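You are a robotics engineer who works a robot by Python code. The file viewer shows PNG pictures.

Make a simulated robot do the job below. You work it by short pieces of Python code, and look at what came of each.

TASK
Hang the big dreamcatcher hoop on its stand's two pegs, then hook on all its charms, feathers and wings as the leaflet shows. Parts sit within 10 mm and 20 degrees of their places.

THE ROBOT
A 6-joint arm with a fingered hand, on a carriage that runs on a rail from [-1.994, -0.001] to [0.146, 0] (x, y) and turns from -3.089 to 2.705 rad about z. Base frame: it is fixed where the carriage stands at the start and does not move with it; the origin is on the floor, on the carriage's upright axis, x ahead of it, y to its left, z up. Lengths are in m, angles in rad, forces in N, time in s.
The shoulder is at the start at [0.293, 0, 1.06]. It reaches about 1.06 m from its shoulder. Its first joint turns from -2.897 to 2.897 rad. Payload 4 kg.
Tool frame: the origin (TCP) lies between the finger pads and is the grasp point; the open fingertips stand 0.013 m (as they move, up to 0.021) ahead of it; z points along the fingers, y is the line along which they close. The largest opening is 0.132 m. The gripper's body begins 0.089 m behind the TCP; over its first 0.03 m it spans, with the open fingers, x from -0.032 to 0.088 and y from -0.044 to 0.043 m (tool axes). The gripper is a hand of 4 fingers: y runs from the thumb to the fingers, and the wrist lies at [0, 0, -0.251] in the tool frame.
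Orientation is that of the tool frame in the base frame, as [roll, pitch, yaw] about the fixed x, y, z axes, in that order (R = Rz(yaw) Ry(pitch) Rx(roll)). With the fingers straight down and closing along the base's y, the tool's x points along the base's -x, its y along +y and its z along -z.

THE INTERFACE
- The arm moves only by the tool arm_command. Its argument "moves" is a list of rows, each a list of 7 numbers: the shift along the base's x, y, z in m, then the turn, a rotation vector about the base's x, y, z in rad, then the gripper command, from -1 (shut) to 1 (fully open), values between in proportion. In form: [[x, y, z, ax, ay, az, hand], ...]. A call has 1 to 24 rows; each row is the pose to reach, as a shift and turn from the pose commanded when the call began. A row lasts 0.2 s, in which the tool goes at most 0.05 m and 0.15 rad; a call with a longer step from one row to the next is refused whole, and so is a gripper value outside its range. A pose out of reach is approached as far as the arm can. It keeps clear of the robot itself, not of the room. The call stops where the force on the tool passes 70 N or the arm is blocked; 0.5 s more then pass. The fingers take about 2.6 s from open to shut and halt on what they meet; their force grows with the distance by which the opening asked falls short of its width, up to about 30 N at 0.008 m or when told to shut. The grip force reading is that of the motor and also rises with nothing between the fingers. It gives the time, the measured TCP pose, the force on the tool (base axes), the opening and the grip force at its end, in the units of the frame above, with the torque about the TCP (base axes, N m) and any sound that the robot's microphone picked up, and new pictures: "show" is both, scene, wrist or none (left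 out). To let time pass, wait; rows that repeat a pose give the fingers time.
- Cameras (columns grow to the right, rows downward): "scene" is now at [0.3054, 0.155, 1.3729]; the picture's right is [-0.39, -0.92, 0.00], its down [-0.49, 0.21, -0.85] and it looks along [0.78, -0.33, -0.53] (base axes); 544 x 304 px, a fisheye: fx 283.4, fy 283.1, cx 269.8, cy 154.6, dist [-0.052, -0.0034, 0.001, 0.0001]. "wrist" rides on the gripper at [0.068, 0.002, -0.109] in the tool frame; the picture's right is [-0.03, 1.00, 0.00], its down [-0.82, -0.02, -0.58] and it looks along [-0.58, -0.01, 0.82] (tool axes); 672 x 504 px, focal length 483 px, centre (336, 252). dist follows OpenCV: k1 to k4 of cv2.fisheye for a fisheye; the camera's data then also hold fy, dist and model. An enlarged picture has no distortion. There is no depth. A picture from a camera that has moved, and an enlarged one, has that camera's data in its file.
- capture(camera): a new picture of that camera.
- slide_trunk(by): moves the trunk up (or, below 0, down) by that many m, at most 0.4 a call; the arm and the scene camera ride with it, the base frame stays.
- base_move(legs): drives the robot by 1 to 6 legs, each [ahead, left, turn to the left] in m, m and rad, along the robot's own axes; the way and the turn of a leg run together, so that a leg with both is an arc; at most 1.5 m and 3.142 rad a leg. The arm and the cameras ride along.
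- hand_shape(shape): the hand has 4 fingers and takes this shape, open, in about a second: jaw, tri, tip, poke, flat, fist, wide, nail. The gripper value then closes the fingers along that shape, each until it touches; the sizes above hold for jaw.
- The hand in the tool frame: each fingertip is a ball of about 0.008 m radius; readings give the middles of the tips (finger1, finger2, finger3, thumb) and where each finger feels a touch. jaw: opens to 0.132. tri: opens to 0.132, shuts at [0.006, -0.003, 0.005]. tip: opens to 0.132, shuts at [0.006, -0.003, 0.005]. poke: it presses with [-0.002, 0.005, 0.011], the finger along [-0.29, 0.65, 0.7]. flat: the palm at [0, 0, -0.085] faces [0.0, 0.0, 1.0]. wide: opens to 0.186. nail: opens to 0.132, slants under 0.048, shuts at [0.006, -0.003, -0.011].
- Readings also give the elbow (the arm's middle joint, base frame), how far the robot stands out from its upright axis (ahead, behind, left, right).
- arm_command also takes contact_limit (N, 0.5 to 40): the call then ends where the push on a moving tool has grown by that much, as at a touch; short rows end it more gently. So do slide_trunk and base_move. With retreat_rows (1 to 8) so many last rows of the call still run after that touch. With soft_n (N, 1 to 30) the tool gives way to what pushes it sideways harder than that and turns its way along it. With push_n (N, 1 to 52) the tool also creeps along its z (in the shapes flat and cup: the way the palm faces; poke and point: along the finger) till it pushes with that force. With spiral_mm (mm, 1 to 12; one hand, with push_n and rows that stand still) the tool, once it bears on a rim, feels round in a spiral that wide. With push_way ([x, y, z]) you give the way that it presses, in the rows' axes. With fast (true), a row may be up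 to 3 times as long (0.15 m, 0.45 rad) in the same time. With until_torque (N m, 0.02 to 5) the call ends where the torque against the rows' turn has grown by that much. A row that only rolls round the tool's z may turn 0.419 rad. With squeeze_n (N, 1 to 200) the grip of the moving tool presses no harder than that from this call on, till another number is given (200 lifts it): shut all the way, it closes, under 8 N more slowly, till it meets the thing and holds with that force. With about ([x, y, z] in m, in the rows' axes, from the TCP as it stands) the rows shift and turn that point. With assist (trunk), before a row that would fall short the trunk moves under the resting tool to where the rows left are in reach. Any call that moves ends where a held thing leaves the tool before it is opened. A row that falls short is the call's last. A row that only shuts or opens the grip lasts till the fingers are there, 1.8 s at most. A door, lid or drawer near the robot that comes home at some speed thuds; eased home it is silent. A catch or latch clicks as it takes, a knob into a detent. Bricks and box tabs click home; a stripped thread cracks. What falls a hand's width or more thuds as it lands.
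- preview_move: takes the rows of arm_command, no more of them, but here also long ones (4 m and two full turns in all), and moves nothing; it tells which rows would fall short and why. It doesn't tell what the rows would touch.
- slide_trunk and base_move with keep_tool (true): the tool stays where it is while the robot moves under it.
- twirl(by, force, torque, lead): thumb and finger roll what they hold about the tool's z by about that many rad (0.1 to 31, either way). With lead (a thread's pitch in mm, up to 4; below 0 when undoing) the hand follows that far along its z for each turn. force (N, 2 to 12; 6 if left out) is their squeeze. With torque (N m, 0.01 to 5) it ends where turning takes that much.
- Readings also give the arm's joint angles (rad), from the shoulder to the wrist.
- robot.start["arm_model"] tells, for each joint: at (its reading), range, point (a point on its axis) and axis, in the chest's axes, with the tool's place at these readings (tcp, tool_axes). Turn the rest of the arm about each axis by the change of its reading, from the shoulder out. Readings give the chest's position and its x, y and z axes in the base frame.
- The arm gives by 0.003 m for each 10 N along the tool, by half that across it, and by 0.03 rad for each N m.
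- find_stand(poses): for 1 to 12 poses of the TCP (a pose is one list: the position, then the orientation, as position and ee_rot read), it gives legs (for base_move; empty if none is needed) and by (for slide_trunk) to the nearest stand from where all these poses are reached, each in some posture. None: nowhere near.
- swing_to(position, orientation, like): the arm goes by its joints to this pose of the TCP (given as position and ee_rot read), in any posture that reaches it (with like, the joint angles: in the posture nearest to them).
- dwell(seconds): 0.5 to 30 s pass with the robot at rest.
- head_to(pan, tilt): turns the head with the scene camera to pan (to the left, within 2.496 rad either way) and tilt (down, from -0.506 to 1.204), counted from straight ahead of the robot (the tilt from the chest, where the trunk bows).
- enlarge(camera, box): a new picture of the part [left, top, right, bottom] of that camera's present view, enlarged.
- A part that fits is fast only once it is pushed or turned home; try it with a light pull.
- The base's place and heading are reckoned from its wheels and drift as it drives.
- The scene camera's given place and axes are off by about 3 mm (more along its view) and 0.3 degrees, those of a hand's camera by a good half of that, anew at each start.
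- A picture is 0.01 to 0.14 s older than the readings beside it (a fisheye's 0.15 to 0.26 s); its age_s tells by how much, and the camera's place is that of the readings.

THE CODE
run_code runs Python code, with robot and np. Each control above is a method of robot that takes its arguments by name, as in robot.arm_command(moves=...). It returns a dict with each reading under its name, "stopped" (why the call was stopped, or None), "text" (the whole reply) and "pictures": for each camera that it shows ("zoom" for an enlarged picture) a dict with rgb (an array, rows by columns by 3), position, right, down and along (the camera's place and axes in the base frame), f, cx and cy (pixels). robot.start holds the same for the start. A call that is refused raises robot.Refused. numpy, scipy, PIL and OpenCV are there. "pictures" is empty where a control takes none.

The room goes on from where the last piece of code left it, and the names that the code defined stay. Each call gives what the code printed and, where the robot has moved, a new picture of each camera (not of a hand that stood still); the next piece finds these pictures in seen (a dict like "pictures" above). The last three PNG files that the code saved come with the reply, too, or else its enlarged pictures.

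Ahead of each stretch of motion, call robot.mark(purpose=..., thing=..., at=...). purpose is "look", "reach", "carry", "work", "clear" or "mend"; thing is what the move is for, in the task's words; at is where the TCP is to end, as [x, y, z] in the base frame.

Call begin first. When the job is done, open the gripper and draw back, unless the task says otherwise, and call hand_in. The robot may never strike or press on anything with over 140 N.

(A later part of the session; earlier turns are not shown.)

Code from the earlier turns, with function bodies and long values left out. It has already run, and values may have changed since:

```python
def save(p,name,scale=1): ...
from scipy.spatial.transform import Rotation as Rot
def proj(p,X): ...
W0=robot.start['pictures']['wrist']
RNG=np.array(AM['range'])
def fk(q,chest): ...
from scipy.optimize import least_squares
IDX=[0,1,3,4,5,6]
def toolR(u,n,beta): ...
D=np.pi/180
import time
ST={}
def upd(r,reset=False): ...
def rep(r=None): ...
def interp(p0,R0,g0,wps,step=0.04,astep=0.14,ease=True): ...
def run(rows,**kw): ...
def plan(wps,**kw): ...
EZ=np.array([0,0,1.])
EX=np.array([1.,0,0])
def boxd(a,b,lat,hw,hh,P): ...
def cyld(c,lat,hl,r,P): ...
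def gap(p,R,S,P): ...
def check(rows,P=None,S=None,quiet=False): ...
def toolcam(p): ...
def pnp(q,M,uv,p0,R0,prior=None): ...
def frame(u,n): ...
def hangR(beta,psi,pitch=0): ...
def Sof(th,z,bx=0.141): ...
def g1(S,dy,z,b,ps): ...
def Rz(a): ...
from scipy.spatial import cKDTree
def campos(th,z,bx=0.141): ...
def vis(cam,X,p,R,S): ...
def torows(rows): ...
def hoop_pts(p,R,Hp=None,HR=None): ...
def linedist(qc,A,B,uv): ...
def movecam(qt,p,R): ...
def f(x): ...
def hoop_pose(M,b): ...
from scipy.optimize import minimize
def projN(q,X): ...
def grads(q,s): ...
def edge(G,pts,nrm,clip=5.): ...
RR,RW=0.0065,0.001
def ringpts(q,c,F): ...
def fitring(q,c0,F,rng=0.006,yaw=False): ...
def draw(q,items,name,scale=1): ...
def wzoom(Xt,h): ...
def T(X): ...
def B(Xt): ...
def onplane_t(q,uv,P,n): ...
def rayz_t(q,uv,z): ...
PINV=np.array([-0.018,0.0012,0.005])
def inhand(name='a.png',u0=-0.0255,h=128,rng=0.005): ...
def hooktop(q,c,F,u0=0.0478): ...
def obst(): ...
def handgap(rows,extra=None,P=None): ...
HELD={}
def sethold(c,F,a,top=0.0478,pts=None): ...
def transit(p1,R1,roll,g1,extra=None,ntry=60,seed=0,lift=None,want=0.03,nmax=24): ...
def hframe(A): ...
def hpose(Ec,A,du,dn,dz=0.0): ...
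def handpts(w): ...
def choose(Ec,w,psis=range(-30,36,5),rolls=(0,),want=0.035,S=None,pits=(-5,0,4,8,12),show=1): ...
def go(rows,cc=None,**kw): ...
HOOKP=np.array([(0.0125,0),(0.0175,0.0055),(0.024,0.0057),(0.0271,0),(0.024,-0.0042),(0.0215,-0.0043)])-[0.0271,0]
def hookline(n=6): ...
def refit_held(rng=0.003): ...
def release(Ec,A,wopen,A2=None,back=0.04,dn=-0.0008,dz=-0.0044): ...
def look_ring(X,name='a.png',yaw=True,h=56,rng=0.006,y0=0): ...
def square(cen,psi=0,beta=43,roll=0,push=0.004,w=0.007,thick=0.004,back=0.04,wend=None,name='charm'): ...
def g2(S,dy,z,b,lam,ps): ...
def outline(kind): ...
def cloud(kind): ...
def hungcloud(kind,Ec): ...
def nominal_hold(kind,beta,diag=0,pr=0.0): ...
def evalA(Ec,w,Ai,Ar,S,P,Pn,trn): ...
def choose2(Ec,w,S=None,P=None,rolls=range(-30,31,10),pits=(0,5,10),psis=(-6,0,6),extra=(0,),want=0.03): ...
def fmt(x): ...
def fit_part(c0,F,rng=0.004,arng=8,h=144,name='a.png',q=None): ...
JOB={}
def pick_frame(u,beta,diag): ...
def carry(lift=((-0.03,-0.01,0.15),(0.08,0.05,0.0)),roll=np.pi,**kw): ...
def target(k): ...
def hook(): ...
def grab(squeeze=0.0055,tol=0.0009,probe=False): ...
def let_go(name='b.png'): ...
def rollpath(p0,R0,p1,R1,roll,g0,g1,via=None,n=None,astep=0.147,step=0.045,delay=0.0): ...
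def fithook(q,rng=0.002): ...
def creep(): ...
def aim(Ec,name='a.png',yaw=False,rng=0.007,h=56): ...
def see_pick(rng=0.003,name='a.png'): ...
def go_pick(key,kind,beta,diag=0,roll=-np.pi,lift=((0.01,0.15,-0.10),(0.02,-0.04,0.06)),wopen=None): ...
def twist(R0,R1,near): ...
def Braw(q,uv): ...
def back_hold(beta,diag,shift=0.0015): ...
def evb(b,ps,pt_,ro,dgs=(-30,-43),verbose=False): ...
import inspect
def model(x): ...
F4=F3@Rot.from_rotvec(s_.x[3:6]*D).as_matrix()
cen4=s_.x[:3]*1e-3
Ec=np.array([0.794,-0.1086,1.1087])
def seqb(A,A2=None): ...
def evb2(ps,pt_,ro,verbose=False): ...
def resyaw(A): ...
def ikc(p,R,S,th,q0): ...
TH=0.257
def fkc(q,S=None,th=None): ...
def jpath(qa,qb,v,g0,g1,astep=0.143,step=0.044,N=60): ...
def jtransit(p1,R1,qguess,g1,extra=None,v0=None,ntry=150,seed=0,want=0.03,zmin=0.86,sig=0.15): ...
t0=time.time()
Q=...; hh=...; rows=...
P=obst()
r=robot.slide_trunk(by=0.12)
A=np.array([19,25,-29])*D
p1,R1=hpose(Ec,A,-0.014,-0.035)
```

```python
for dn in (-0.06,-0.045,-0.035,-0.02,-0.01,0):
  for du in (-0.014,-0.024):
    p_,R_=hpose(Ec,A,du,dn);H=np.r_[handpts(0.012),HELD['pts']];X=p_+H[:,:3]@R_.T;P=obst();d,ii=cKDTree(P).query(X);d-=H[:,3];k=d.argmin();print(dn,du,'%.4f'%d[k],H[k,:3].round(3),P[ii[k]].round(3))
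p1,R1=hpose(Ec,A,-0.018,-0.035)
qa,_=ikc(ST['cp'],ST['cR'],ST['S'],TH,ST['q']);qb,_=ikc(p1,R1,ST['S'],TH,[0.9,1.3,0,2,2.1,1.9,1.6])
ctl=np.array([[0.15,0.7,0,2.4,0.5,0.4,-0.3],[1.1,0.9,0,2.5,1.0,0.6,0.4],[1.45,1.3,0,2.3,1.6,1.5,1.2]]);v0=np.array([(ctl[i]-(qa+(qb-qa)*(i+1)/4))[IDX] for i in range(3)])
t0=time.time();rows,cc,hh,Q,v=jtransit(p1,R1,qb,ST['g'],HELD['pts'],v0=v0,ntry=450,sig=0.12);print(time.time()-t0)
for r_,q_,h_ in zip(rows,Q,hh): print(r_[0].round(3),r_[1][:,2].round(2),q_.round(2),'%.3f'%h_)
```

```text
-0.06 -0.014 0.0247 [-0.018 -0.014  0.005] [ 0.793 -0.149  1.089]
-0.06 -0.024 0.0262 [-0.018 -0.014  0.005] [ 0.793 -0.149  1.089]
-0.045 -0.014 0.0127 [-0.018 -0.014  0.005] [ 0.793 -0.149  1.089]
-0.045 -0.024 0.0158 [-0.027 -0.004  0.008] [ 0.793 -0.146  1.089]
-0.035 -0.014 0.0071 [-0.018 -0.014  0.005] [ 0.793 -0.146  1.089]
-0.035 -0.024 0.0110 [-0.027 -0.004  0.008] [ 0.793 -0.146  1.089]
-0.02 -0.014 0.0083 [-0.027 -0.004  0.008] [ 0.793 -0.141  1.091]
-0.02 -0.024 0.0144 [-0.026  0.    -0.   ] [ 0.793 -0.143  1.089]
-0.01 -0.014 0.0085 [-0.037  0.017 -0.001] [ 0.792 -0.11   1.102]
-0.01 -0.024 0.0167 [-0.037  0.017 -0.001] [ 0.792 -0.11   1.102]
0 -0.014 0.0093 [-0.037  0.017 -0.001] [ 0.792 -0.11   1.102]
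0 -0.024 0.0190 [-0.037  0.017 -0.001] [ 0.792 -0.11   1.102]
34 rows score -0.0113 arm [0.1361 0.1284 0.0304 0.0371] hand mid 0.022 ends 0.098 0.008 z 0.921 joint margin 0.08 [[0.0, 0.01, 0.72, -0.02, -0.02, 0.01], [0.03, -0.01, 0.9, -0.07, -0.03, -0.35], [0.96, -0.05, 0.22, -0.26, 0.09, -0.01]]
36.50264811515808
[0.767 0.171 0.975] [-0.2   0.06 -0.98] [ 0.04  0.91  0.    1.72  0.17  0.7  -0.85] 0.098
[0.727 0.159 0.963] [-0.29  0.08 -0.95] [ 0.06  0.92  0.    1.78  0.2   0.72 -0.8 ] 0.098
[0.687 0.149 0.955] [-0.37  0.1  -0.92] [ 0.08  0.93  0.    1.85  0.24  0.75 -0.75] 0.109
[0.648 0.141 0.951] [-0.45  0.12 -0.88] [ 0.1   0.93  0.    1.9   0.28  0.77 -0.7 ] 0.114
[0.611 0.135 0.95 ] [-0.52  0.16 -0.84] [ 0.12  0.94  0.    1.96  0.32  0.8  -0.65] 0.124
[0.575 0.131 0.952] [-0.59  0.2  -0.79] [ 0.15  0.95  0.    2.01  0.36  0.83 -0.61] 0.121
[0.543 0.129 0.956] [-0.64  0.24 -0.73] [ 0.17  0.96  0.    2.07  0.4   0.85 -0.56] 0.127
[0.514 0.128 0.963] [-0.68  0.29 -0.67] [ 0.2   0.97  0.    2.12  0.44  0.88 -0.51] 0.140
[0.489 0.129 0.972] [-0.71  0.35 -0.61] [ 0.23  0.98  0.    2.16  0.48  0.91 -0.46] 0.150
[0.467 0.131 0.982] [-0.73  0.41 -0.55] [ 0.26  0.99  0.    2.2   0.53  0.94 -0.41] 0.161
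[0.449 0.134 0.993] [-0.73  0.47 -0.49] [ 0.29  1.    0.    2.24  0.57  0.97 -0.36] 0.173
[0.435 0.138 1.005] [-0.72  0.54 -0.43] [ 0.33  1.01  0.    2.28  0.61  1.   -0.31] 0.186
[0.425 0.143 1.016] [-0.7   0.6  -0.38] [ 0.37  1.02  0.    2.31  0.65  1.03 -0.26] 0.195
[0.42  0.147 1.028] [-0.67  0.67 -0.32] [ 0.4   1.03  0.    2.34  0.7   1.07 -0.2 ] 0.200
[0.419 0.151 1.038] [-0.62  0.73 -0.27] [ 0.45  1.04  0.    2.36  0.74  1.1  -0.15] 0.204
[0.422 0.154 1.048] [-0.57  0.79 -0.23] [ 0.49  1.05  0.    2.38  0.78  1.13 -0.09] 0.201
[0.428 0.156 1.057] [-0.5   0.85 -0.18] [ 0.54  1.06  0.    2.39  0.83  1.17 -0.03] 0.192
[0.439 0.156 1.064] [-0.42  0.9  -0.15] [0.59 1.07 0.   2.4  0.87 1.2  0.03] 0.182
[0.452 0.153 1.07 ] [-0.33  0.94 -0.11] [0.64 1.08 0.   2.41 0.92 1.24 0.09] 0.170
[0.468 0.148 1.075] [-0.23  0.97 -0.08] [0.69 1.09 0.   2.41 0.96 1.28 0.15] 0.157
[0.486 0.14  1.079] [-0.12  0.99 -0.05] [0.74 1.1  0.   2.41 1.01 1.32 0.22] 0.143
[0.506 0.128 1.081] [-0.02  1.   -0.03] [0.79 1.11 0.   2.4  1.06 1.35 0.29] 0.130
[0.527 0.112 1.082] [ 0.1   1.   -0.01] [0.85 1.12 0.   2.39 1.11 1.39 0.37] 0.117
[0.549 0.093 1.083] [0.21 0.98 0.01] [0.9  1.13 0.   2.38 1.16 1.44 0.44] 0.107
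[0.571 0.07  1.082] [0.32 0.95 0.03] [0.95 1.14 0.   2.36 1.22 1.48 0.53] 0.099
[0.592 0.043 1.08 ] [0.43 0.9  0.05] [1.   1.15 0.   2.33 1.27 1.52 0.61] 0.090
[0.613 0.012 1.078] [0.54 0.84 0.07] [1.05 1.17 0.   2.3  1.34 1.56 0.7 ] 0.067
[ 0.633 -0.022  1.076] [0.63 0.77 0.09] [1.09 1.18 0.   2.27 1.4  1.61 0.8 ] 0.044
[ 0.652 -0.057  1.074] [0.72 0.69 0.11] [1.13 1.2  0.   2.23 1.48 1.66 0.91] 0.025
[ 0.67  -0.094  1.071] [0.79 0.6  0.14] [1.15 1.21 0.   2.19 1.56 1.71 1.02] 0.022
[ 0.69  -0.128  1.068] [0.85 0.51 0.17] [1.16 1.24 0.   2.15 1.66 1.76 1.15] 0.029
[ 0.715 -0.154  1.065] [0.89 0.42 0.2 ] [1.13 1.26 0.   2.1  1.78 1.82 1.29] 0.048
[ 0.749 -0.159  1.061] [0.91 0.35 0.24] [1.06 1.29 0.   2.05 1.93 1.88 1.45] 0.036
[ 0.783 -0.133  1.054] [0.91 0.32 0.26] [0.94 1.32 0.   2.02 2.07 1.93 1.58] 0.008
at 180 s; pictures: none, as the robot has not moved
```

```python
def cpath(p0,R0,p1,R1,vp,vr,g0,g1,roll=None,astep=0.145,step=0.045,N=80):
    """Bezier in position; orientation = steady swing+roll, bent by small extra rotations vr"""
    roll=twist(R0,R1,0) if roll is None else roll
    Rb_=R1@Rz(-roll);rv=Rot.from_matrix(Rb_@R0.T).as_rotvec();m=len(vp)
    def bez(ctl,s):
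        s=s[:,None,None];c=np.array(ctl,float)[None]
        while c.shape[1]>1: c=c[:,:-1]+(c[:,1:]-c[:,:-1])*s
        return c[:,0]
    def pose(s):
        e=0.2*s+0.8*(3*s*s-2*s**3);Pp=bez([p0]+list(vp)+[p1],e);ex=bez([np.zeros(3)]+list(vr)+[np.zeros(3)],e)
        return Pp,Rot.from_rotvec(ex+np.outer(e,rv))*Rot.from_matrix(R0)*Rot.from_rotvec(np.outer(e*roll,[0,0,1.]))
    s=np.linspace(0,1,N);Pp,Rs=pose(s);dp=np.linalg.norm(np.diff(Pp,axis=0),axis=1)/step;da=(Rs[1:]*Rs[:-1].inv()).magnitude()/astep
    cum=np.r_[0,np.cumsum(np.maximum(dp,da))];n=int(np.ceil(cum[-1]));ss=np.interp(cum[-1]*np.arange(1,n+1)/n,cum,s);Pp,Rs=pose(ss)
    return [(p,R,g0+(g1-g0)*x) for p,R,x in zip(Pp,Rs.as_matrix(),ss)],cum[-1]
def ctransit(p1,R1,g1,vp,vr=None,extra=None,roll=None,ntry=300,seed=0,want=0.03,zmin=0.855,hm=0.025):
    rs=np.random.RandomState(seed);P=obst();P=P[(P[:,0]<1.2)&(P[:,1]<0.385)];Pa=P[(np.arange(len(P))%3==0)|(P[:,0]<0.76)];tr=cKDTree(obst());p0,R0,g0=ST['cp'],ST['cR'],ST['g']
    def ev(v):
        rows,L=cpath(p0,R0,p1,R1,v[0],v[1],g0,g1,roll);n=len(rows);c=check(rows,Pa,quiet=True);h=[];zz=[]
        for p,R,g in rows:
            H=handpts((g+1)/2*0.132);H=H if extra is None else np.r_[H,extra];X=p+H[:,:3]@R.T;h.append((tr.query(X)[0]-H[:,3]).min());zz.append((X[:,2]-H[:,3]).min())
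        h=np.array(h);zz=np.array(zz);lim=np.minimum(hm,np.minimum(h[0]+0.004*np.arange(n),h[-1]+0.003*np.arange(n)[::-1]))
        zl=np.minimum(zmin,np.minimum(zz[0]+0.008*np.arange(n),zz[-1]+0.008*np.arange(n)[::-1]))
        Lp=sum(np.linalg.norm(a[0]-b[0]) for a,b in zip(rows[1:],rows[:-1]))
        s=min(c[:,:4].min(),want,c[-1,:4].min())+min(0,(h-lim).min())*2+min(0,(zz-zl).min())*2-max(0,c[:,4].max()-1.965)*0.5-max(0,c[:,5].max()-0.788)*2-max(0,0.335-c[:,5].min())*2-max(0,0.25-c[:,4].min())*0.2-0.001*L-0.03*Lp
        return s,rows,c,h,zz
    v=np.array([vp,np.zeros_like(vp) if vr is None else vr],float);best=(ev(v),v)
    for i in range(ntry):
        v=best[1]+rs.randn(*v.shape)*np.array([0.025,0.12])[:,None,None]*(1-0.8*i/ntry)*(rs.rand(*v.shape)<0.4);e=ev(v)
        if e[0]>best[0][0]: best=(e,v)
    s,rows,c,h,zz=best[0];print(len(rows),'rows score %.4f'%s,'arm',c[:,:4].min(0),'bend %.2f..%.2f reach %.3f..%.3f'%(c[:,4].min(),c[:,4].max(),c[:,5].min(),c[:,5].max()),'hand mid %.3f ends %.3f %.3f z %.3f'%(h[2:-2].min(),h[0],h[-1],zz.min()))
    return rows,c,h,best[1]
def joints(rows):
    q=ST['q'];o=[]
    for p,R,g in rows: q,e=ikc(p,R,ST['S'],TH,q);o.append(np.r_[q,e])
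    return np.array(o)
p1,R1=hpose(Ec,A,-0.020,-0.030);print(twist(ST['cR'],R1,0),twist(ST['cR'],R1,3))
t0=time.time();rows,cc,hh,v=ctransit(p1,R1,ST['g'],[[0.55,0.15,0.88],[0.52,-0.12,0.82],[0.66,-0.22,0.98]],extra=HELD['pts'],ntry=500);print(time.time()-t0,v.round(2).tolist())
Q=joints(rows)
for r_,q_,h_ in zip(rows,Q,hh): print(r_[0].round(3),r_[1][:,2].round(2),q_.round(2),'%.3f'%h_)
```

```text
-0.8245608132298567 5.4586244939497295
16 rows score 0.0011 arm [0.1368 0.1234 0.0346 0.0431] bend 0.27..1.93 reach 0.335..0.537 hand mid 0.015 ends 0.079 0.008 z 0.932
14.328720092773438 [[[0.61, 0.06, 0.95], [0.61, -0.14, 0.93], [0.67, -0.13, 1.04]], [[0.28, 0.01, -0.03], [0.36, -0.39, 0.13], [-0.29, -0.07, -0.1]]]
[0.771 0.16  0.983] [-0.02  0.14 -0.99] [ 0.08  0.83  0.    1.88  0.33  0.44 -1.18  0.  ] 0.079
[0.74  0.133 0.976] [ 0.08  0.22 -0.97] [ 0.15  0.79  0.    2.08  0.89  0.27 -1.85  0.  ] 0.072
[0.715 0.106 0.97 ] [ 0.19  0.28 -0.94] [ 0.24  0.78  0.    2.23  1.79  0.29 -2.9   0.  ] 0.073
[0.694 0.078 0.965] [ 0.29  0.34 -0.9 ] [ 0.36  0.78  0.    2.26  1.74  0.38 -3.    0.02] 0.053
[0.677 0.05  0.962] [ 0.39  0.38 -0.84] [ 0.47  0.79  0.    2.26  1.6   0.45 -3.    0.05] 0.044
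[0.664 0.023 0.961] [ 0.49  0.41 -0.77] [ 0.58  0.8   0.    2.25  1.46  0.52 -3.    0.08] 0.044
[ 0.655 -0.004  0.961] [ 0.58  0.43 -0.69] [ 0.67  0.8   0.    2.23  1.35  0.57 -3.    0.1 ] 0.036
[ 0.649 -0.03   0.964] [ 0.67  0.43 -0.6 ] [ 0.76  0.81  0.    2.2   1.26  0.63 -3.    0.12] 0.028
[ 0.648 -0.054  0.969] [ 0.75  0.42 -0.51] [ 0.82  0.8   0.    2.16  1.19  0.67 -3.    0.14] 0.025
[ 0.652 -0.076  0.978] [ 0.81  0.4  -0.42] [ 0.87  0.78  0.    2.13  1.16  0.7  -3.    0.16] 0.026
[ 0.66  -0.095  0.989] [ 0.87  0.38 -0.32] [ 0.9   0.76  0.    2.11  1.15  0.72 -3.    0.18] 0.025
[ 0.674 -0.111  1.003] [ 0.91  0.34 -0.22] [ 0.91  0.73  0.    2.09  1.16  0.73 -3.    0.2 ] 0.023
[ 0.695 -0.122  1.019] [ 0.94  0.31 -0.11] [ 0.9   0.7   0.    2.06  1.18  0.72 -3.    0.22] 0.017
[ 0.724 -0.128  1.036] [0.96 0.29 0.  ] [ 0.88  0.68  0.    2.01  1.22  0.73 -3.    0.23] 0.015
[ 0.757 -0.131  1.047] [0.95 0.3  0.13] [ 0.88  0.72  0.    1.92  1.26  0.8  -3.    0.25] 0.016
[ 0.788 -0.132  1.052] [0.91 0.32 0.26] [ 0.9   0.83  0.    1.77  1.31  0.96 -3.    0.26] 0.008
at 180 s; pictures: none, as the robot has not moved
```

```python
src=inspect.getsource(jtransit).replace("-0.001*L-0.002*np.abs(v).sum()","-0.001*L-0.03*sum(np.linalg.norm(a[0]-b[0]) for a,b in zip(rows[1:],rows[:-1]))")
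exec(src)
qa,_=ikc(ST['cp'],ST['cR'],ST['S'],TH,ST['q']);qb,e=ikc(p1,R1,ST['S'],TH,[0.94,1.31,0,2.03,-1.076,-1.93,-1.571]);print(qb,e)
ctl=np.array([[0.1,0.7,0,2.4,-0.1,0.4,-0.9],[0.9,0.9,0,2.7,-0.6,-0.2,-1.1],[1.3,1.3,0,2.4,-1.0,-1.3,-1.3]]);v0=np.array([(ctl[i]-(qa+(qb-qa)*(i+1)/4))[IDX] for i in range(3)])
t0=time.time();rows,cc,hh,Q,v=jtransit(p1,R1,qb,ST['g'],HELD['pts'],v0=v0,ntry=700,sig=0.12);print(time.time()-t0)
for r_,q_,h_ in zip(rows,Q,hh): print(r_[0].round(3),r_[1][:,2].round(2),q_.round(2),'%.3f'%h_)
if len(rows)<=24: print(robot.preview_move(moves=torows(rows))['text'])
```

```text
[ 0.9257  1.3238  0.      2.0022 -1.0593 -1.9259 -1.5556] 5.16350052368417e-13
19 rows score -0.0045 arm [0.1368 0.1234 0.0449 0.0351] hand mid 0.025 ends 0.083 0.008 z 0.912 joint margin 0.06 [[-0.27, -0.59, 0.63, -0.18, 0.31, 0.42], [0.07, -0.31, 0.81, 0.21, 0.2, -0.06], [0.76, 0.01, 0.76, -0.24, -0.31, 0.29]]
41.42695593833923
[0.774 0.159 1.007] [-0.07  0.   -1.  ] [ 0.02  0.81  0.    1.82  0.03  0.59 -0.86] 0.083
[0.744 0.127 1.012] [-0.04 -0.03 -1.  ] [ 0.05  0.74  0.    1.96 -0.05  0.48 -0.84] 0.065
[0.718 0.092 1.007] [ 0.   -0.05 -1.  ] [ 0.1   0.7   0.    2.09 -0.13  0.36 -0.85] 0.055
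[0.694 0.058 0.995] [ 0.04 -0.04 -1.  ] [ 0.17  0.69  0.    2.2  -0.2   0.21 -0.88] 0.060
[0.671 0.023 0.98 ] [ 0.1  -0.01 -1.  ] [ 0.26  0.7   0.    2.3  -0.27  0.04 -0.92] 0.040
[ 0.65  -0.011  0.961] [ 0.17  0.04 -0.98] [ 0.39  0.74  0.    2.39 -0.35 -0.18 -0.98] 0.030
[ 0.636 -0.04   0.945] [ 0.29  0.1  -0.95] [ 0.55  0.81  0.    2.46 -0.45 -0.43 -1.04] 0.030
[ 0.634 -0.059  0.939] [ 0.42  0.14 -0.9 ] [ 0.68  0.88  0.    2.5  -0.53 -0.64 -1.09] 0.030
[ 0.638 -0.074  0.938] [ 0.53  0.17 -0.83] [ 0.79  0.94  0.    2.51 -0.6  -0.83 -1.14] 0.027
[ 0.646 -0.089  0.943] [ 0.65  0.18 -0.74] [ 0.87  1.    0.    2.5  -0.67 -0.99 -1.18] 0.025
[ 0.656 -0.104  0.951] [ 0.75  0.18 -0.64] [ 0.95  1.05  0.    2.48 -0.74 -1.15 -1.21] 0.027
[ 0.668 -0.119  0.962] [ 0.83  0.17 -0.53] [ 1.    1.1   0.    2.46 -0.8  -1.29 -1.25] 0.033
[ 0.68  -0.133  0.975] [ 0.9   0.16 -0.41] [ 1.04  1.15  0.    2.42 -0.86 -1.42 -1.28] 0.032
[ 0.693 -0.146  0.989] [ 0.95  0.15 -0.28] [ 1.07  1.19  0.    2.37 -0.91 -1.54 -1.32] 0.037
[ 0.707 -0.155  1.002] [ 0.98  0.15 -0.15] [ 1.07  1.23  0.    2.3  -0.96 -1.65 -1.36] 0.040
[ 0.723 -0.16   1.016] [ 0.98  0.17 -0.03] [ 1.06  1.26  0.    2.24 -1.   -1.74 -1.4 ] 0.042
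[ 0.742 -0.157  1.029] [0.97 0.21 0.08] [ 1.03  1.29  0.    2.16 -1.03 -1.82 -1.45] 0.039
[ 0.764 -0.148  1.041] [0.95 0.26 0.18] [ 0.98  1.31  0.    2.08 -1.05 -1.88 -1.5 ] 0.027
[ 0.788 -0.132  1.052] [0.91 0.32 0.26] [ 0.93  1.32  0.    2.   -1.06 -1.93 -1.56] 0.008
every row is in reach
fingertips at the last pose, as now bent (base frame): [[0.79, -0.12, 1.038], [0.784, -0.123, 1.074], [0.795, -0.15, 1.069], [0.798, -0.138, 1.035]]
at 180 s; pictures: scene, wrist
```

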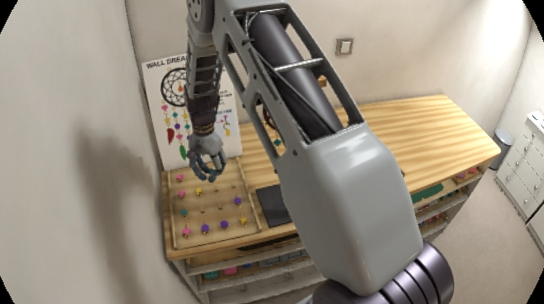

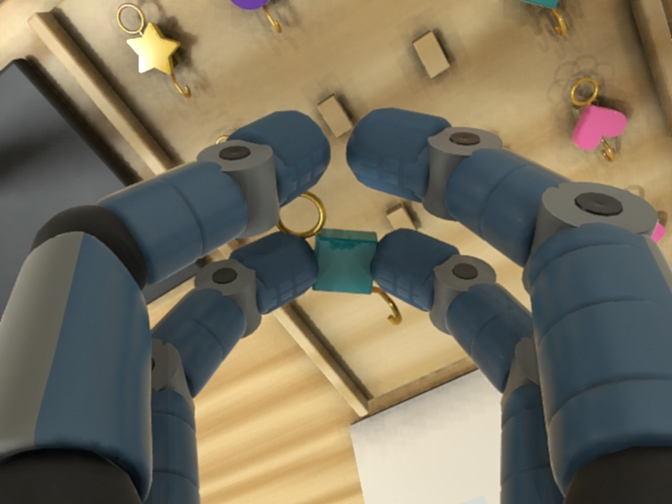

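```python
ROWS_BACK=rows;PSTART=(ST['cp'].copy(),ST['cR'].copy())
rr=rows[:17]+interp(*rows[16],[rows[17]+(0.012,)])+[rows[17]]
robot.mark(purpose='carry',thing='diamond charm',at=list(map(float,hpose(Ec,A,0,0,-0.0044)[0])))
r=go(rr);rep();print(r.get('touch'))
time.sleep(0.4)
print(proj(toolcam(W0),T(Ec)),proj(toolcam(W0),HELD['apex']))
```

```text
t 184.2 stop None p [0.7635, -0.1484, 1.0402] F [-0.6, 0.1, -0.4] w 0.0147 gf 4.7 
  q [0.99, 1.312, 0.0, 2.082, -1.054, -1.88, -1.508] chest [0.2521, 0.0292, 1.2998] elbow [0.5659, -0.2498, 1.3675] base [0.1413, -0.0028, 0.257]
[None, [-0.0176, 0.0091, 0.0055], [-0.0185, -0.01, 0.0054], None]
[454.0253 253.8063] [400.26   320.0362]
at 184 s; pictures: scene, wrist
```

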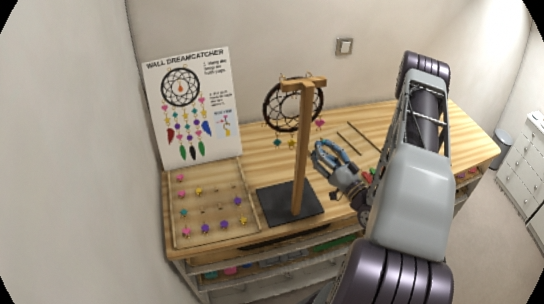

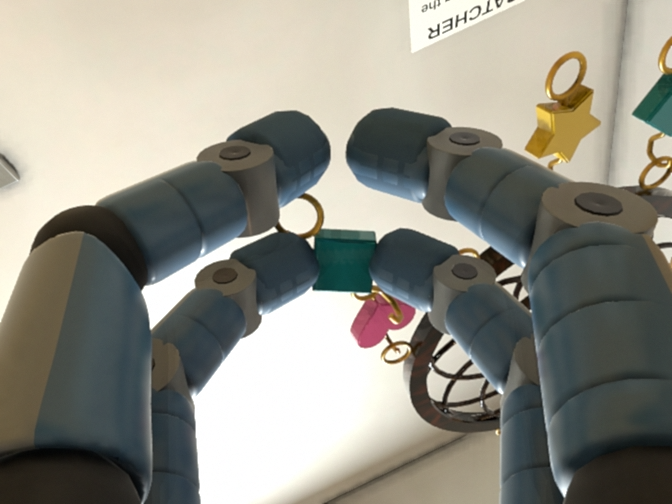

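```python
def look_ring2(X,name=None,h=56,rng=0.008,y0=0):
    q=wzoom(T(X),h);Fw=ST['cR'].T@frame(EZ,[np.cos(y0*D),np.sin(y0*D),0]);c,F2,s=fitring(q,T(X),Fw,rng,False)
    o,d=Braw(q,proj(q,c));Xp=o+d*(X[0]-o[0])/d[0]
    print('ring',B(c),'on plane',Xp,'vs',(Xp-X).round(4),'score %.2f'%s,'ray',d.round(2))
    if name: draw(q,[(ringpts(q,c,F2)[0][::2],(255,0,0))],name,0.7)
    return o,d
r1=look_ring2(np.array([0.794,-0.146,1.148]),'a.png');r2=look_ring2(np.array([0.794,-0.0626,1.047]),'b.png')
qh=wzoom(HELD['apex']-HELD['F'][:,1]*0.005,56);draw(qh,[(projN(qh,hookline(4))[0],(0,0,255))],'c.png')
```

```text
ring [ 0.7869 -0.1467  1.1448] on plane [ 0.794  -0.1463  1.1557] vs [ 0.     -0.0003  0.0077] score 0.95 ray [0.55 0.04 0.84]
ring [ 0.7893 -0.0618  1.0485] on plane [ 0.794  -0.0582  1.052 ] vs [0.     0.0044 0.005 ] score 0.70 ray [0.69 0.52 0.51]
at 184 s; pictures: a.png, b.png, c.png
```

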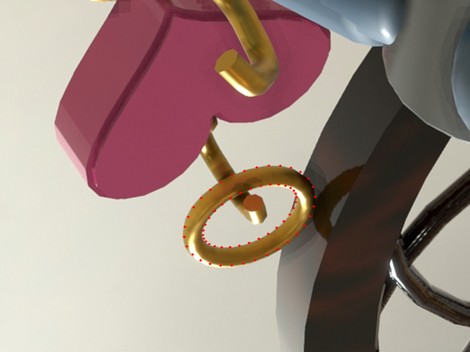

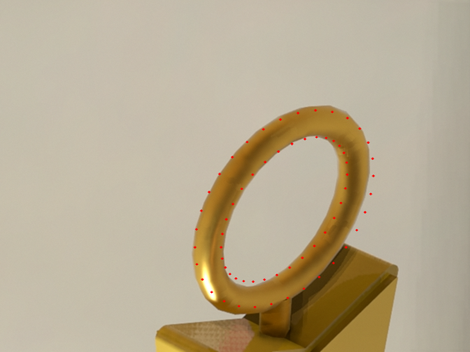

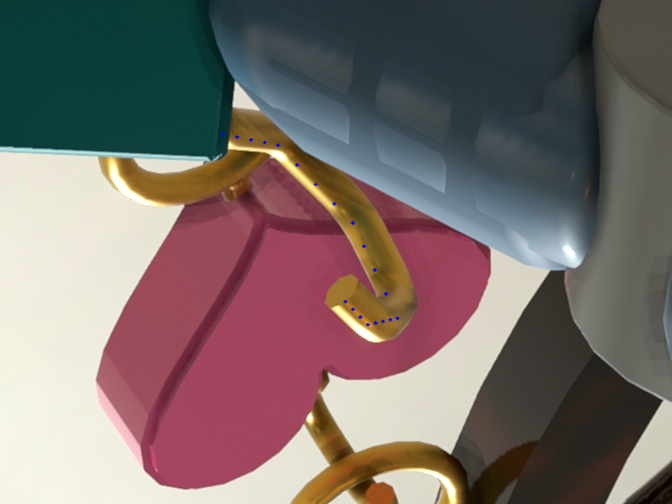

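```python
Ec=np.array([0.7892,-0.1088,1.109]);JOB['Ec']=Ec
def hookpts(k=1.1,n=8): 
    P=np.concatenate([np.linspace(a,b,n) for a,b in zip(HOOKP[:-1],HOOKP[1:])]);return np.c_[np.zeros(len(P)),P[:,0],P[:,1]*k]
def hclear(off,Fh):
    X=off+hookpts()@Fh.T;return np.hypot(np.hypot(X[:,1],X[:,2])-RR,X[:,0]).min()-0.002
def thread(A,xs=(0.010,0.006,0.004,0.002,0.0,-0.001)):
    Fh,n=hframe(A);out=[];tip=hookpts()[-8:]@Fh.T;y=-(tip.mean(0)[1:])*0.7
    for x in xs:
        f=lambda v:-min(hclear(np.r_[x,v*1e-3],Fh),0.004)*1e3+0.03*np.sum((v-y*1e3)**2)
        v=minimize(f,y*1e3,method='Nelder-Mead',options=dict(initial_simplex=y*1e3+np.array([[0,0],[.5,0],[0,.5]]))).x*1e-3;y=v;out.append(np.r_[x,v,hclear(np.r_[x,v],Fh)])
    return np.array(out)
print(thread(A)*1e3)
Fh,n=hframe(A)
for du,dn in ((-0.016,-0.012),(-0.014,-0.005),(-0.014,0.0),(-0.014,0.006),(-0.007,0.009),(0,0.010),(0.0045,0.010)):
    off=Fh[:,1]*du+n*dn;print(du,dn,(off*1e3).round(1),'%.1f'%(hclear(off,Fh)*1e3))
for x in (-0.002,-0.001,0,0.001):
    print(x,[(z,round(max(hclear(np.array([x,y,z])*[1,1e-3,1e-3],Fh) for y in (0,))*1e3,1)) for z in (0,-1,-2,-3,-4,-4.5)])
```

```text
[[10.      1.995   3.7967  7.43  ]
 [ 6.      2.0202  3.8482  4.    ]
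 [ 4.      1.9799  3.8482  2.5518]
 [ 2.      1.7798  3.4786  1.2743]
 [ 0.      1.5869  3.1054  1.0127]
 [-1.      1.3951  2.8206  1.2765]]
-0.016 -0.012 [ -3.2  -9.3 -12.7] 6.9
-0.014 -0.005 [  2.4  -6.4 -11.1] 4.7
-0.014 0.0 [  7.1  -4.7 -11.1] 7.0
-0.014 0.006 [ 12.8  -2.8 -11.1] 11.7
-0.007 0.009 [12.1  0.6 -5.5] 8.3
0 0.01 [9.5 3.3 0. ] 5.3
0.0045 0.01 [7.2 4.8 3.6] 4.2
-0.002 [(0, np.float64(1.3)), (-1, np.float64(1.6)), (-2, np.float64(1.8)), (-3, np.float64(1.4)), (-4, np.float64(0.5)), (-4.5, np.float64(0.0))]
-0.001 [(0, np.float64(0.3)), (-1, np.float64(0.7)), (-2, np.float64(0.9)), (-3, np.float64(0.5)), (-4, np.float64(0.1)), (-4.5, np.float64(-0.2))]
0 [(0, np.float64(-0.6)), (-1, np.float64(-0.2)), (-2, np.float64(0.0)), (-3, np.float64(-0.4)), (-4, np.float64(-0.9)), (-4.5, np.float64(-1.0))]
0.001 [(0, np.float64(-1.4)), (-1, np.float64(-1.0)), (-2, np.float64(-0.9)), (-3, np.float64(-1.3)), (-4, np.float64(-1.6)), (-4.5, np.float64(-2.0))]
at 184 s; pictures: none, as the robot has not moved
```

```python
def apose(Ec,A,off):
    Fh,n=hframe(A);R=Fh@HELD['F'].T;return np.array(Ec)+np.array(off)-R@HELD['apex'],R
g=ST['g'];p_,R_=apose(Ec,A,[-0.002,-0.006,-0.014])
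rr=plan([(p_+[-0.012,-0.004,-0.006],R_,g,0.012),(p_,R_,g,0.006)]);rr.append(rr[-1]);print(len(rr),handgap(rr,HELD['pts'],obst()-[0.005,0,0]))
r=run(rr);rep();time.sleep(0.4)
r1=look_ring2(Ec,'a.png')
qh=wzoom(HELD['apex']-HELD['F'][:,1]*0.005,56);draw(qh,[(projN(qh,hookline(4))[0],(0,0,255))],'c.png')
```

```text
7 [0.0175 0.0147 0.0147 0.0132 0.0118 0.009  0.009 ]
t 185.9 stop None p [0.8011, -0.123, 1.0538] F [-0.1, -0.3, 0.3] w 0.0147 gf 5.0 
  q [0.89, 1.316, 0.0, 1.998, -1.019, -1.92, -1.541] chest [0.2523, 0.0292, 1.2997] elbow [0.5917, -0.2196, 1.3678] base [0.1413, -0.0028, 0.257]
ring [ 0.7852 -0.1079  1.1056] on plane [ 0.7892 -0.1062  1.1133] vs [0.     0.0026 0.0043] score 0.75 ray [0.45 0.19 0.87]
at 186 s; pictures: scene, wrist, a.png, c.png
```

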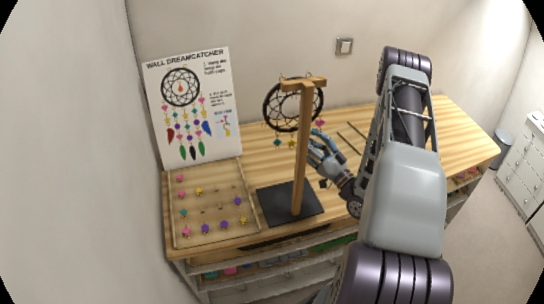

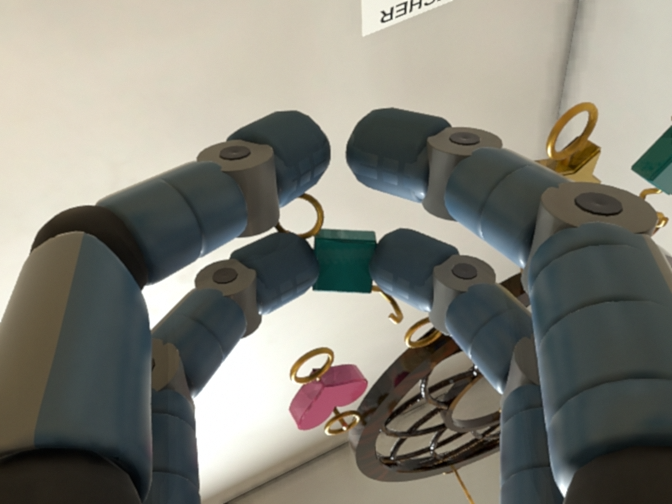

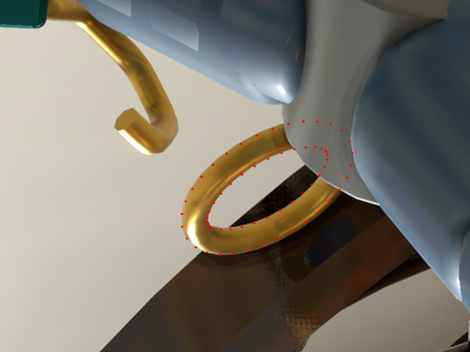

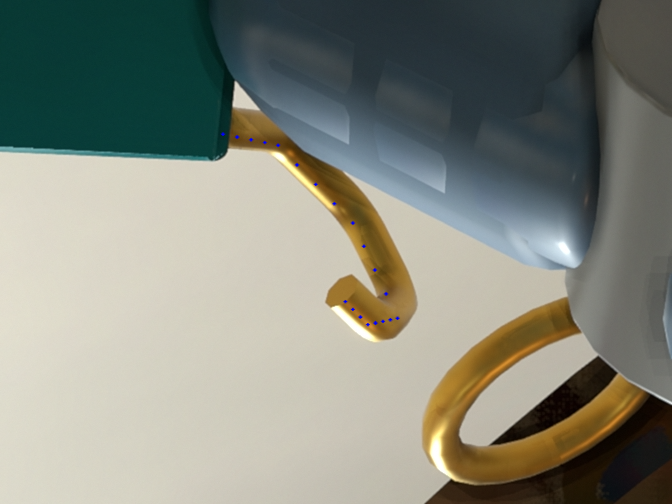

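```python
KN={'b1':[0.794,-0.146,1.148],'b2':[0.7945,-0.1086,1.1087],'h':[0.7935,-0.1463,1.0965],'s':[0.7943,-0.0626,1.047]}
RY={k:look_ring2(np.array(v)+[-0.007,0,0],None,y0=-7 if k in 'hs' else 0) for k,v in KN.items()}
def resid(dl): return np.concatenate([np.cross(np.array(KN[k])+dl-o,d) for k,(o,d) in RY.items()])*1e3
s_=least_squares(resid,np.zeros(3));print(s_.x,s_.fun.round(1),np.sqrt(np.diag(np.linalg.inv(s_.jac.T@s_.jac))))
qb=wzoom(PINV,72);save(qb,'a.png');qa=wzoom(HELD['apex']-HELD['F'][:,1]*0.0468,56);c_,_,s=fitring(qa,HELD['apex']-HELD['F'][:,1]*0.0468,HELD['F'],0.002);draw(qa,[(ringpts(qa,c_,HELD['F'])[0][::2],(255,0,0))],'b.png');print(c_,s,HELD['apex']-HELD['F'][:,1]*0.0468)
```

```text
ring [ 0.7854 -0.1458  1.143 ] on plane [ 0.787  -0.146   1.1468] vs [ 0.      0.     -0.0012] score 0.94 ray [ 0.38 -0.03  0.92]
ring [ 0.7852 -0.1079  1.1056] on plane [ 0.7875 -0.1069  1.11  ] vs [0.     0.0017 0.0013] score 0.75 ray [0.45 0.19 0.87]
ring [ 0.7856 -0.1458  1.0941] on plane [ 0.7865 -0.1459  1.0956] vs [ 0.      0.0004 -0.0009] score 0.98 ray [ 0.49 -0.04  0.87]
ring [ 0.7833 -0.0646  1.0429] on plane [ 0.7873 -0.0605  1.0474] vs [0.     0.0021 0.0004] score 0.93 ray [0.55 0.57 0.61]
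[-0.0079  0.0006 -0.0015] [ 0.5  0.7 -0.2 -0.4 -0.5  0.3  0.1  0.5 -0.   0.1 -0.5  0.4] [0.001  0.0006 0.0016]
[-0.0076 -0.0122  0.0142] 0.6399683301303059 [-0.0034 -0.0114  0.0082]
at 186 s; pictures: a.png, b.png
```

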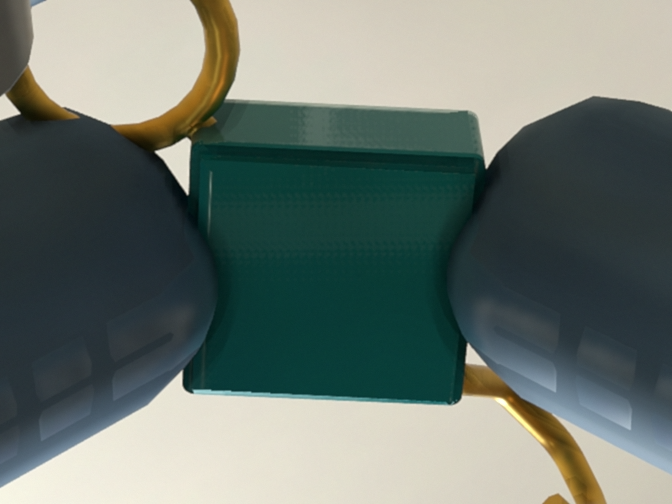

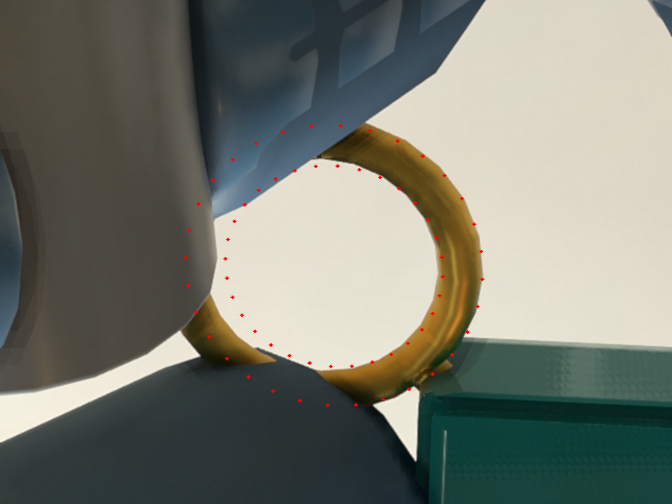

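```python
def model(x):
    cen_=x[:3]*1e-3;F=F4@Rot.from_rotvec(x[3:6]*D).as_matrix();a,h=x[6]*1e-3,x[7]*1e-3;k=x[8]
    W=lambda P:cen_+np.array(P)@F.T
    e=[(projN(qb,W([[0,-a,-h],[a,0,-h],[0,a,-h],[-a,0,-h],[0,-a,h],[a,0,h]]))[0]-[[191,142],[485,155],[461,406],[182,393],[209,101],[477,111]]).ravel()/3]
    e.append((projN(qa,W([[0,-0.0197,0]]))[0]-[327,263]).ravel()/3)
    H=np.c_[np.zeros(6),0.0271+HOOKP[:,0],HOOKP[:,1]*k]
    e.append((projN(qh,W(H[[1,2,4,5]]))[0]-[[285,135],[365,215],[382,320],[342,290]]).ravel()/5)
    e.append([(x[6]-12.45)/0.3,(x[7]-3.5)/1,(k-1.1)/0.1,(x[2]-5.3)/1.0])
    return np.concatenate(e)
s2=least_squares(model,np.r_[cen4*1e3,0,0,0,12.4,3.5,1.1]);print(s2.x,s2.fun.round(1))
F5=F4@Rot.from_rotvec(s2.x[3:6]*D).as_matrix();ap5=s2.x[:3]*1e-3+F5[:,1]*0.0271;print(ap5,HELD['apex'])
# keep the hand's orientation, only account for the part's new pose in it
Fh0,_=hframe(A);Rk=Fh0@HELD['F'].T;HELD.update(F=F5,apex=ap5);HELD['cloud']=HELD['apex']+cloud('diamond')[::2]@F5.T;HELD['pts']=np.c_[HELD['cloud'][::3],np.full(len(HELD['cloud'][::3]),0.002)]
A=least_squares(lambda a:Rot.from_matrix(hframe(a)[0]@F5.T@Rk.T).as_rotvec(),A).x;print(A/D)
o,d=RY['b2'];Ec=o+d*(1.1072-o[2])/d[2];print(Ec)
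TH_=thread(A,xs=(0.010,0.007,0.004,0.002,0,-0.002));print(TH_*1e3)
offs=[[0.006,-0.003,-0.012],[0.011,0.0,-0.005],[0.0105,0.002,0.001],TH_[1,:3]+[0.001,0,0]]
rr=plan([(*apose(Ec,A,o_),g,0.005) for o_ in offs]);rr.append(rr[-1]);print(len(rr),handgap(rr,None,obst()+s_.x))
r=run(rr);rep();print(r.get('touch'));time.sleep(0.4)
qh=wzoom(HELD['apex']-HELD['F'][:,1]*0.004,56);Fw=ST['cR'].T@frame(EZ,EX)
draw(qh,[(projN(qh,hookline(4))[0],(0,0,255)),(ringpts(qh,T(Ec),Fw)[0][::2],(255,0,0))],'c.png')
```

```text
[-18.4184   0.9752   5.5981  -1.0188   0.3445  -1.9805  12.5449   3.5072   1.0766] [ 0.8 -0.2 -1.   0.4  0.4  0.6  2.2 -0.  -2.1 -0.8  0.6  0.5 -0.3 -0.5  0.   0.4 -0.4 -0.3 -1.   0.2  0.6  0.1  0.3  0.  -0.2  0.3]
[-0.0383  0.0189  0.0012] [-0.0388  0.0183  0.0013]
[ 19.8963  25.7074 -31.3644]
[ 0.786  -0.1075  1.1072]
[[10.      2.1099  3.7622  7.5375]
 [ 7.      2.1099  3.7622  4.921 ]
 [ 4.      2.0611  3.7383  2.5802]
 [ 2.      1.8752  3.4175  1.2817]
 [ 0.      1.6955  3.0934  0.9725]
 [-2.      1.2223  2.3902  1.6223]]
8 [0.0155 0.0134 0.0113 0.01   0.0083 0.0064 0.003  0.003 ]
t 187.7 stop None p [0.8073, -0.1145, 1.0722] F [-0.4, -0.8, -0.7] w 0.0147 gf 5.4 
  q [0.864, 1.274, 0.0, 2.032, -0.99, -1.92, -1.532] chest [0.2522, 0.0292, 1.2998] elbow [0.5934, -0.2067, 1.3859] base [0.1413, -0.0028, 0.257]
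[None, [-0.0191, 0.0091, 0.0056], [-0.0186, -0.0102, 0.0048], None]
at 188 s; pictures: scene, wrist, c.png
```

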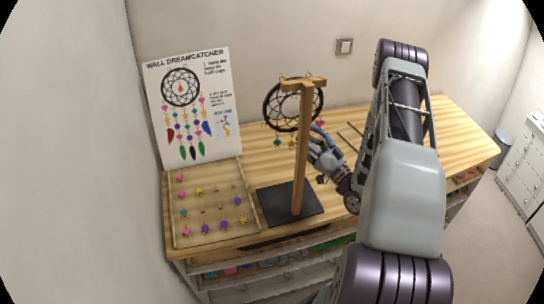

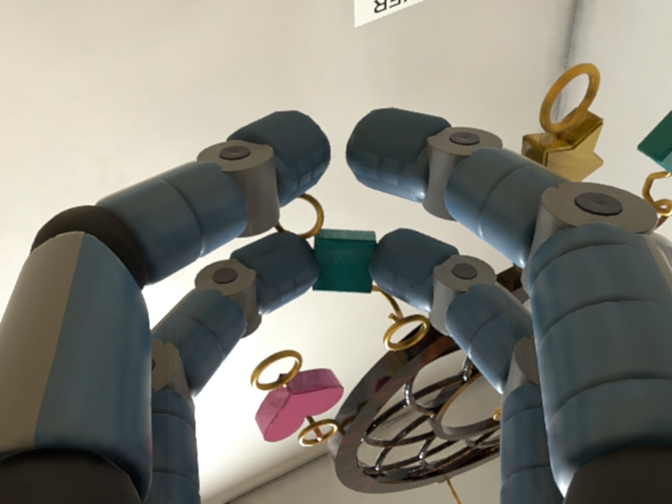

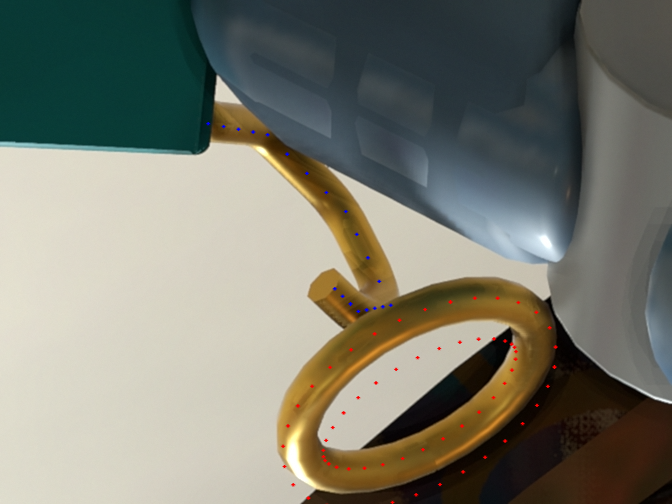

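```python
c_,F2,s=fitring(qh,T(Ec),Fw,0.003);o,d=Braw(qh,proj(qh,c_));print(B(c_),s,d,B(c_)+d*0.002,o+d*(1.1072-o[2])/d[2])
Ec=(B(c_)+d*0.002+o+d*(1.1072-o[2])/d[2])/2
# hook seen ~0.4 mm left/up of the model
HELD['apex']=HELD['apex']+(qh['right']*-6+qh['down']*-5)*0.145/qh['f']
print('apex-eye',B(HELD['apex'])-Ec)
rr=plan([(*apose(Ec,A,TH_[2,:3]),g,0.003),(*apose(Ec,A,TH_[3,:3]),g,0.003)]);rr.append(rr[-1])
r=run(rr);rep();print(r.get('touch'));time.sleep(0.4)
def hookpic(name='c.png'):
    qh=wzoom(HELD['apex']-HELD['F'][:,1]*0.004,56);Fw=ST['cR'].T@frame(EZ,EX)
    draw(qh,[(projN(qh,hookline(3))[0],(0,0,255)),(ringpts(qh,T(Ec),Fw)[0][::2],(255,0,0))],name);return qh
qh=hookpic()
```

```text
[ 0.7855 -0.1078  1.1043] 0.9796888182519525 [0.4685 0.1606 0.8687] [ 0.7864 -0.1075  1.1061] [ 0.787  -0.1073  1.1072]
apex-eye [0.0076 0.0018 0.0041]
t 188.6 stop None p [0.8016, -0.1151, 1.07] F [-1.0, 0.1, -0.6] w 0.0147 gf 5.3 
  q [0.873, 1.278, 0.0, 2.04, -1.002, -1.925, -1.545] chest [0.2522, 0.0291, 1.2998] elbow [0.5917, -0.2141, 1.3838] base [0.1413, -0.0028, 0.257]
[None, [-0.0183, 0.0091, 0.0048], [-0.0188, -0.0097, 0.005], None]
at 189 s; pictures: scene, wrist, c.png
```

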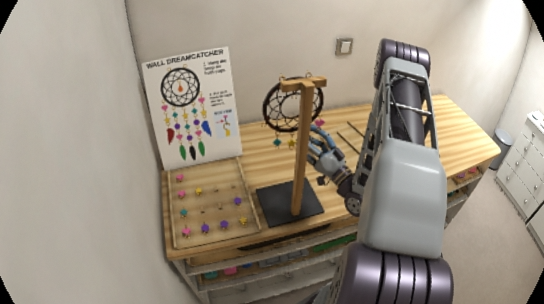

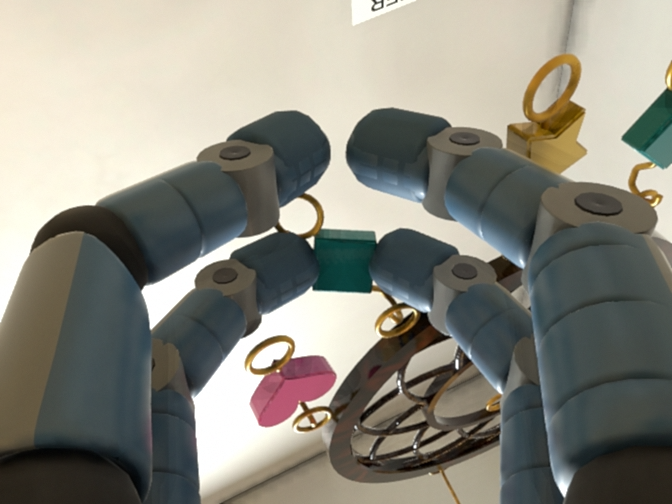

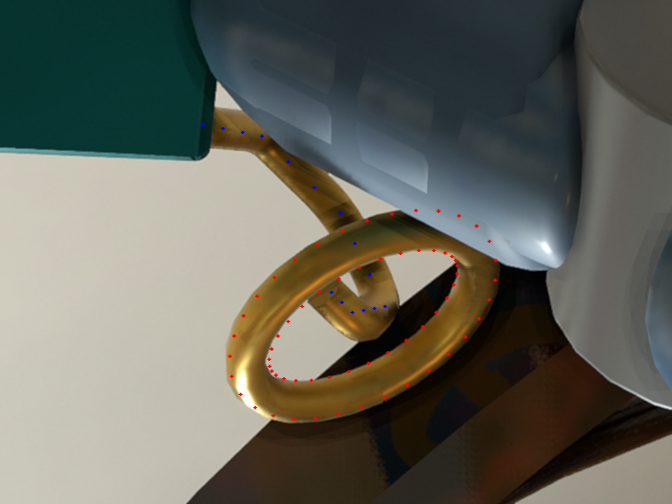

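```python
rr=plan([(*apose(Ec,A,TH_[4,:3]),g,0.003),(*apose(Ec,A,TH_[5,:3]),g,0.003),(*apose(Ec,A,[-0.0026,0,-0.0015]),g,0.003)]);rr.append(rr[-1])
r=run(rr);rep();print(r.get('touch'));time.sleep(0.4);qh=hookpic()
# how far can the yaw be taken out before letting go?
Pn=obst()+[-0.0078,0.0010,-0.002];Pn=Pn[np.linalg.norm(Pn-Ec,axis=1)<0.25];trn=cKDTree(Pn);out=[]
for ps in range(6,24,2):
  for pt_ in range(10,32,3):
    for ro in range(-40,-19,3):
        A2=np.array([ps,pt_,ro])*D;p_,R_=apose(Ec,A2,[-0.002,0,-0.004]);H=handpts(0.024);X=p_+H[:,:3]@R_.T;d_,ii=trn.query(X);d_-=H[:,3];post=Pn[ii][:,0]<0.75
        out.append((resyaw(A2/D),ps,pt_,ro,d_[~post].min(),d_[post].min(),gap(p_,R_,ST['S'],Pn)[4]))
out=np.array(out);o_=out[(out[:,5]>0.009)&(out[:,4]>0.003)&(out[:,6]<1.97)];print(o_[np.argsort(np.abs(o_[:,0]))[:12]])
```

```text
t 189.7 stop None p [0.7947, -0.1155, 1.0658] F [0.4, -0.4, 0.0] w 0.0151 gf 5.2 
  q [0.885, 1.288, 0.0, 2.046, -1.019, -1.93, -1.559] chest [0.2522, 0.0292, 1.2998] elbow [0.5924, -0.2176, 1.3787] base [0.1413, -0.0028, 0.257]
[None, [-0.0177, 0.0089, 0.0051], [-0.0194, -0.0106, 0.0049], None]
[[  7.198   14.      22.     -34.       0.0043   0.0091   1.9299]
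 [  7.5154  16.      25.     -37.       0.0042   0.0142   1.9653]
 [  8.245   16.      25.     -34.       0.0059   0.0118   1.9619]
 [  8.5576  16.      22.     -37.       0.0034   0.0126   1.913 ]
 [  8.7736  18.      25.     -40.       0.0036   0.0165   1.95  ]
 [  8.9636  16.      25.     -31.       0.0051   0.0096   1.9589]
 [  9.198   16.      22.     -34.       0.005    0.0103   1.9096]
 [  9.5154  18.      25.     -37.       0.0051   0.0153   1.9463]
 [ 10.1424  16.      19.     -34.       0.0042   0.0097   1.8561]
 [ 10.245   18.      25.     -34.       0.0067   0.0129   1.943 ]
 [ 10.5576  18.      22.     -37.       0.0042   0.014    1.8936]
 [ 10.7736  20.      25.     -40.       0.0047   0.0172   1.9318]]
at 190 s; pictures: scene, wrist, c.png
```

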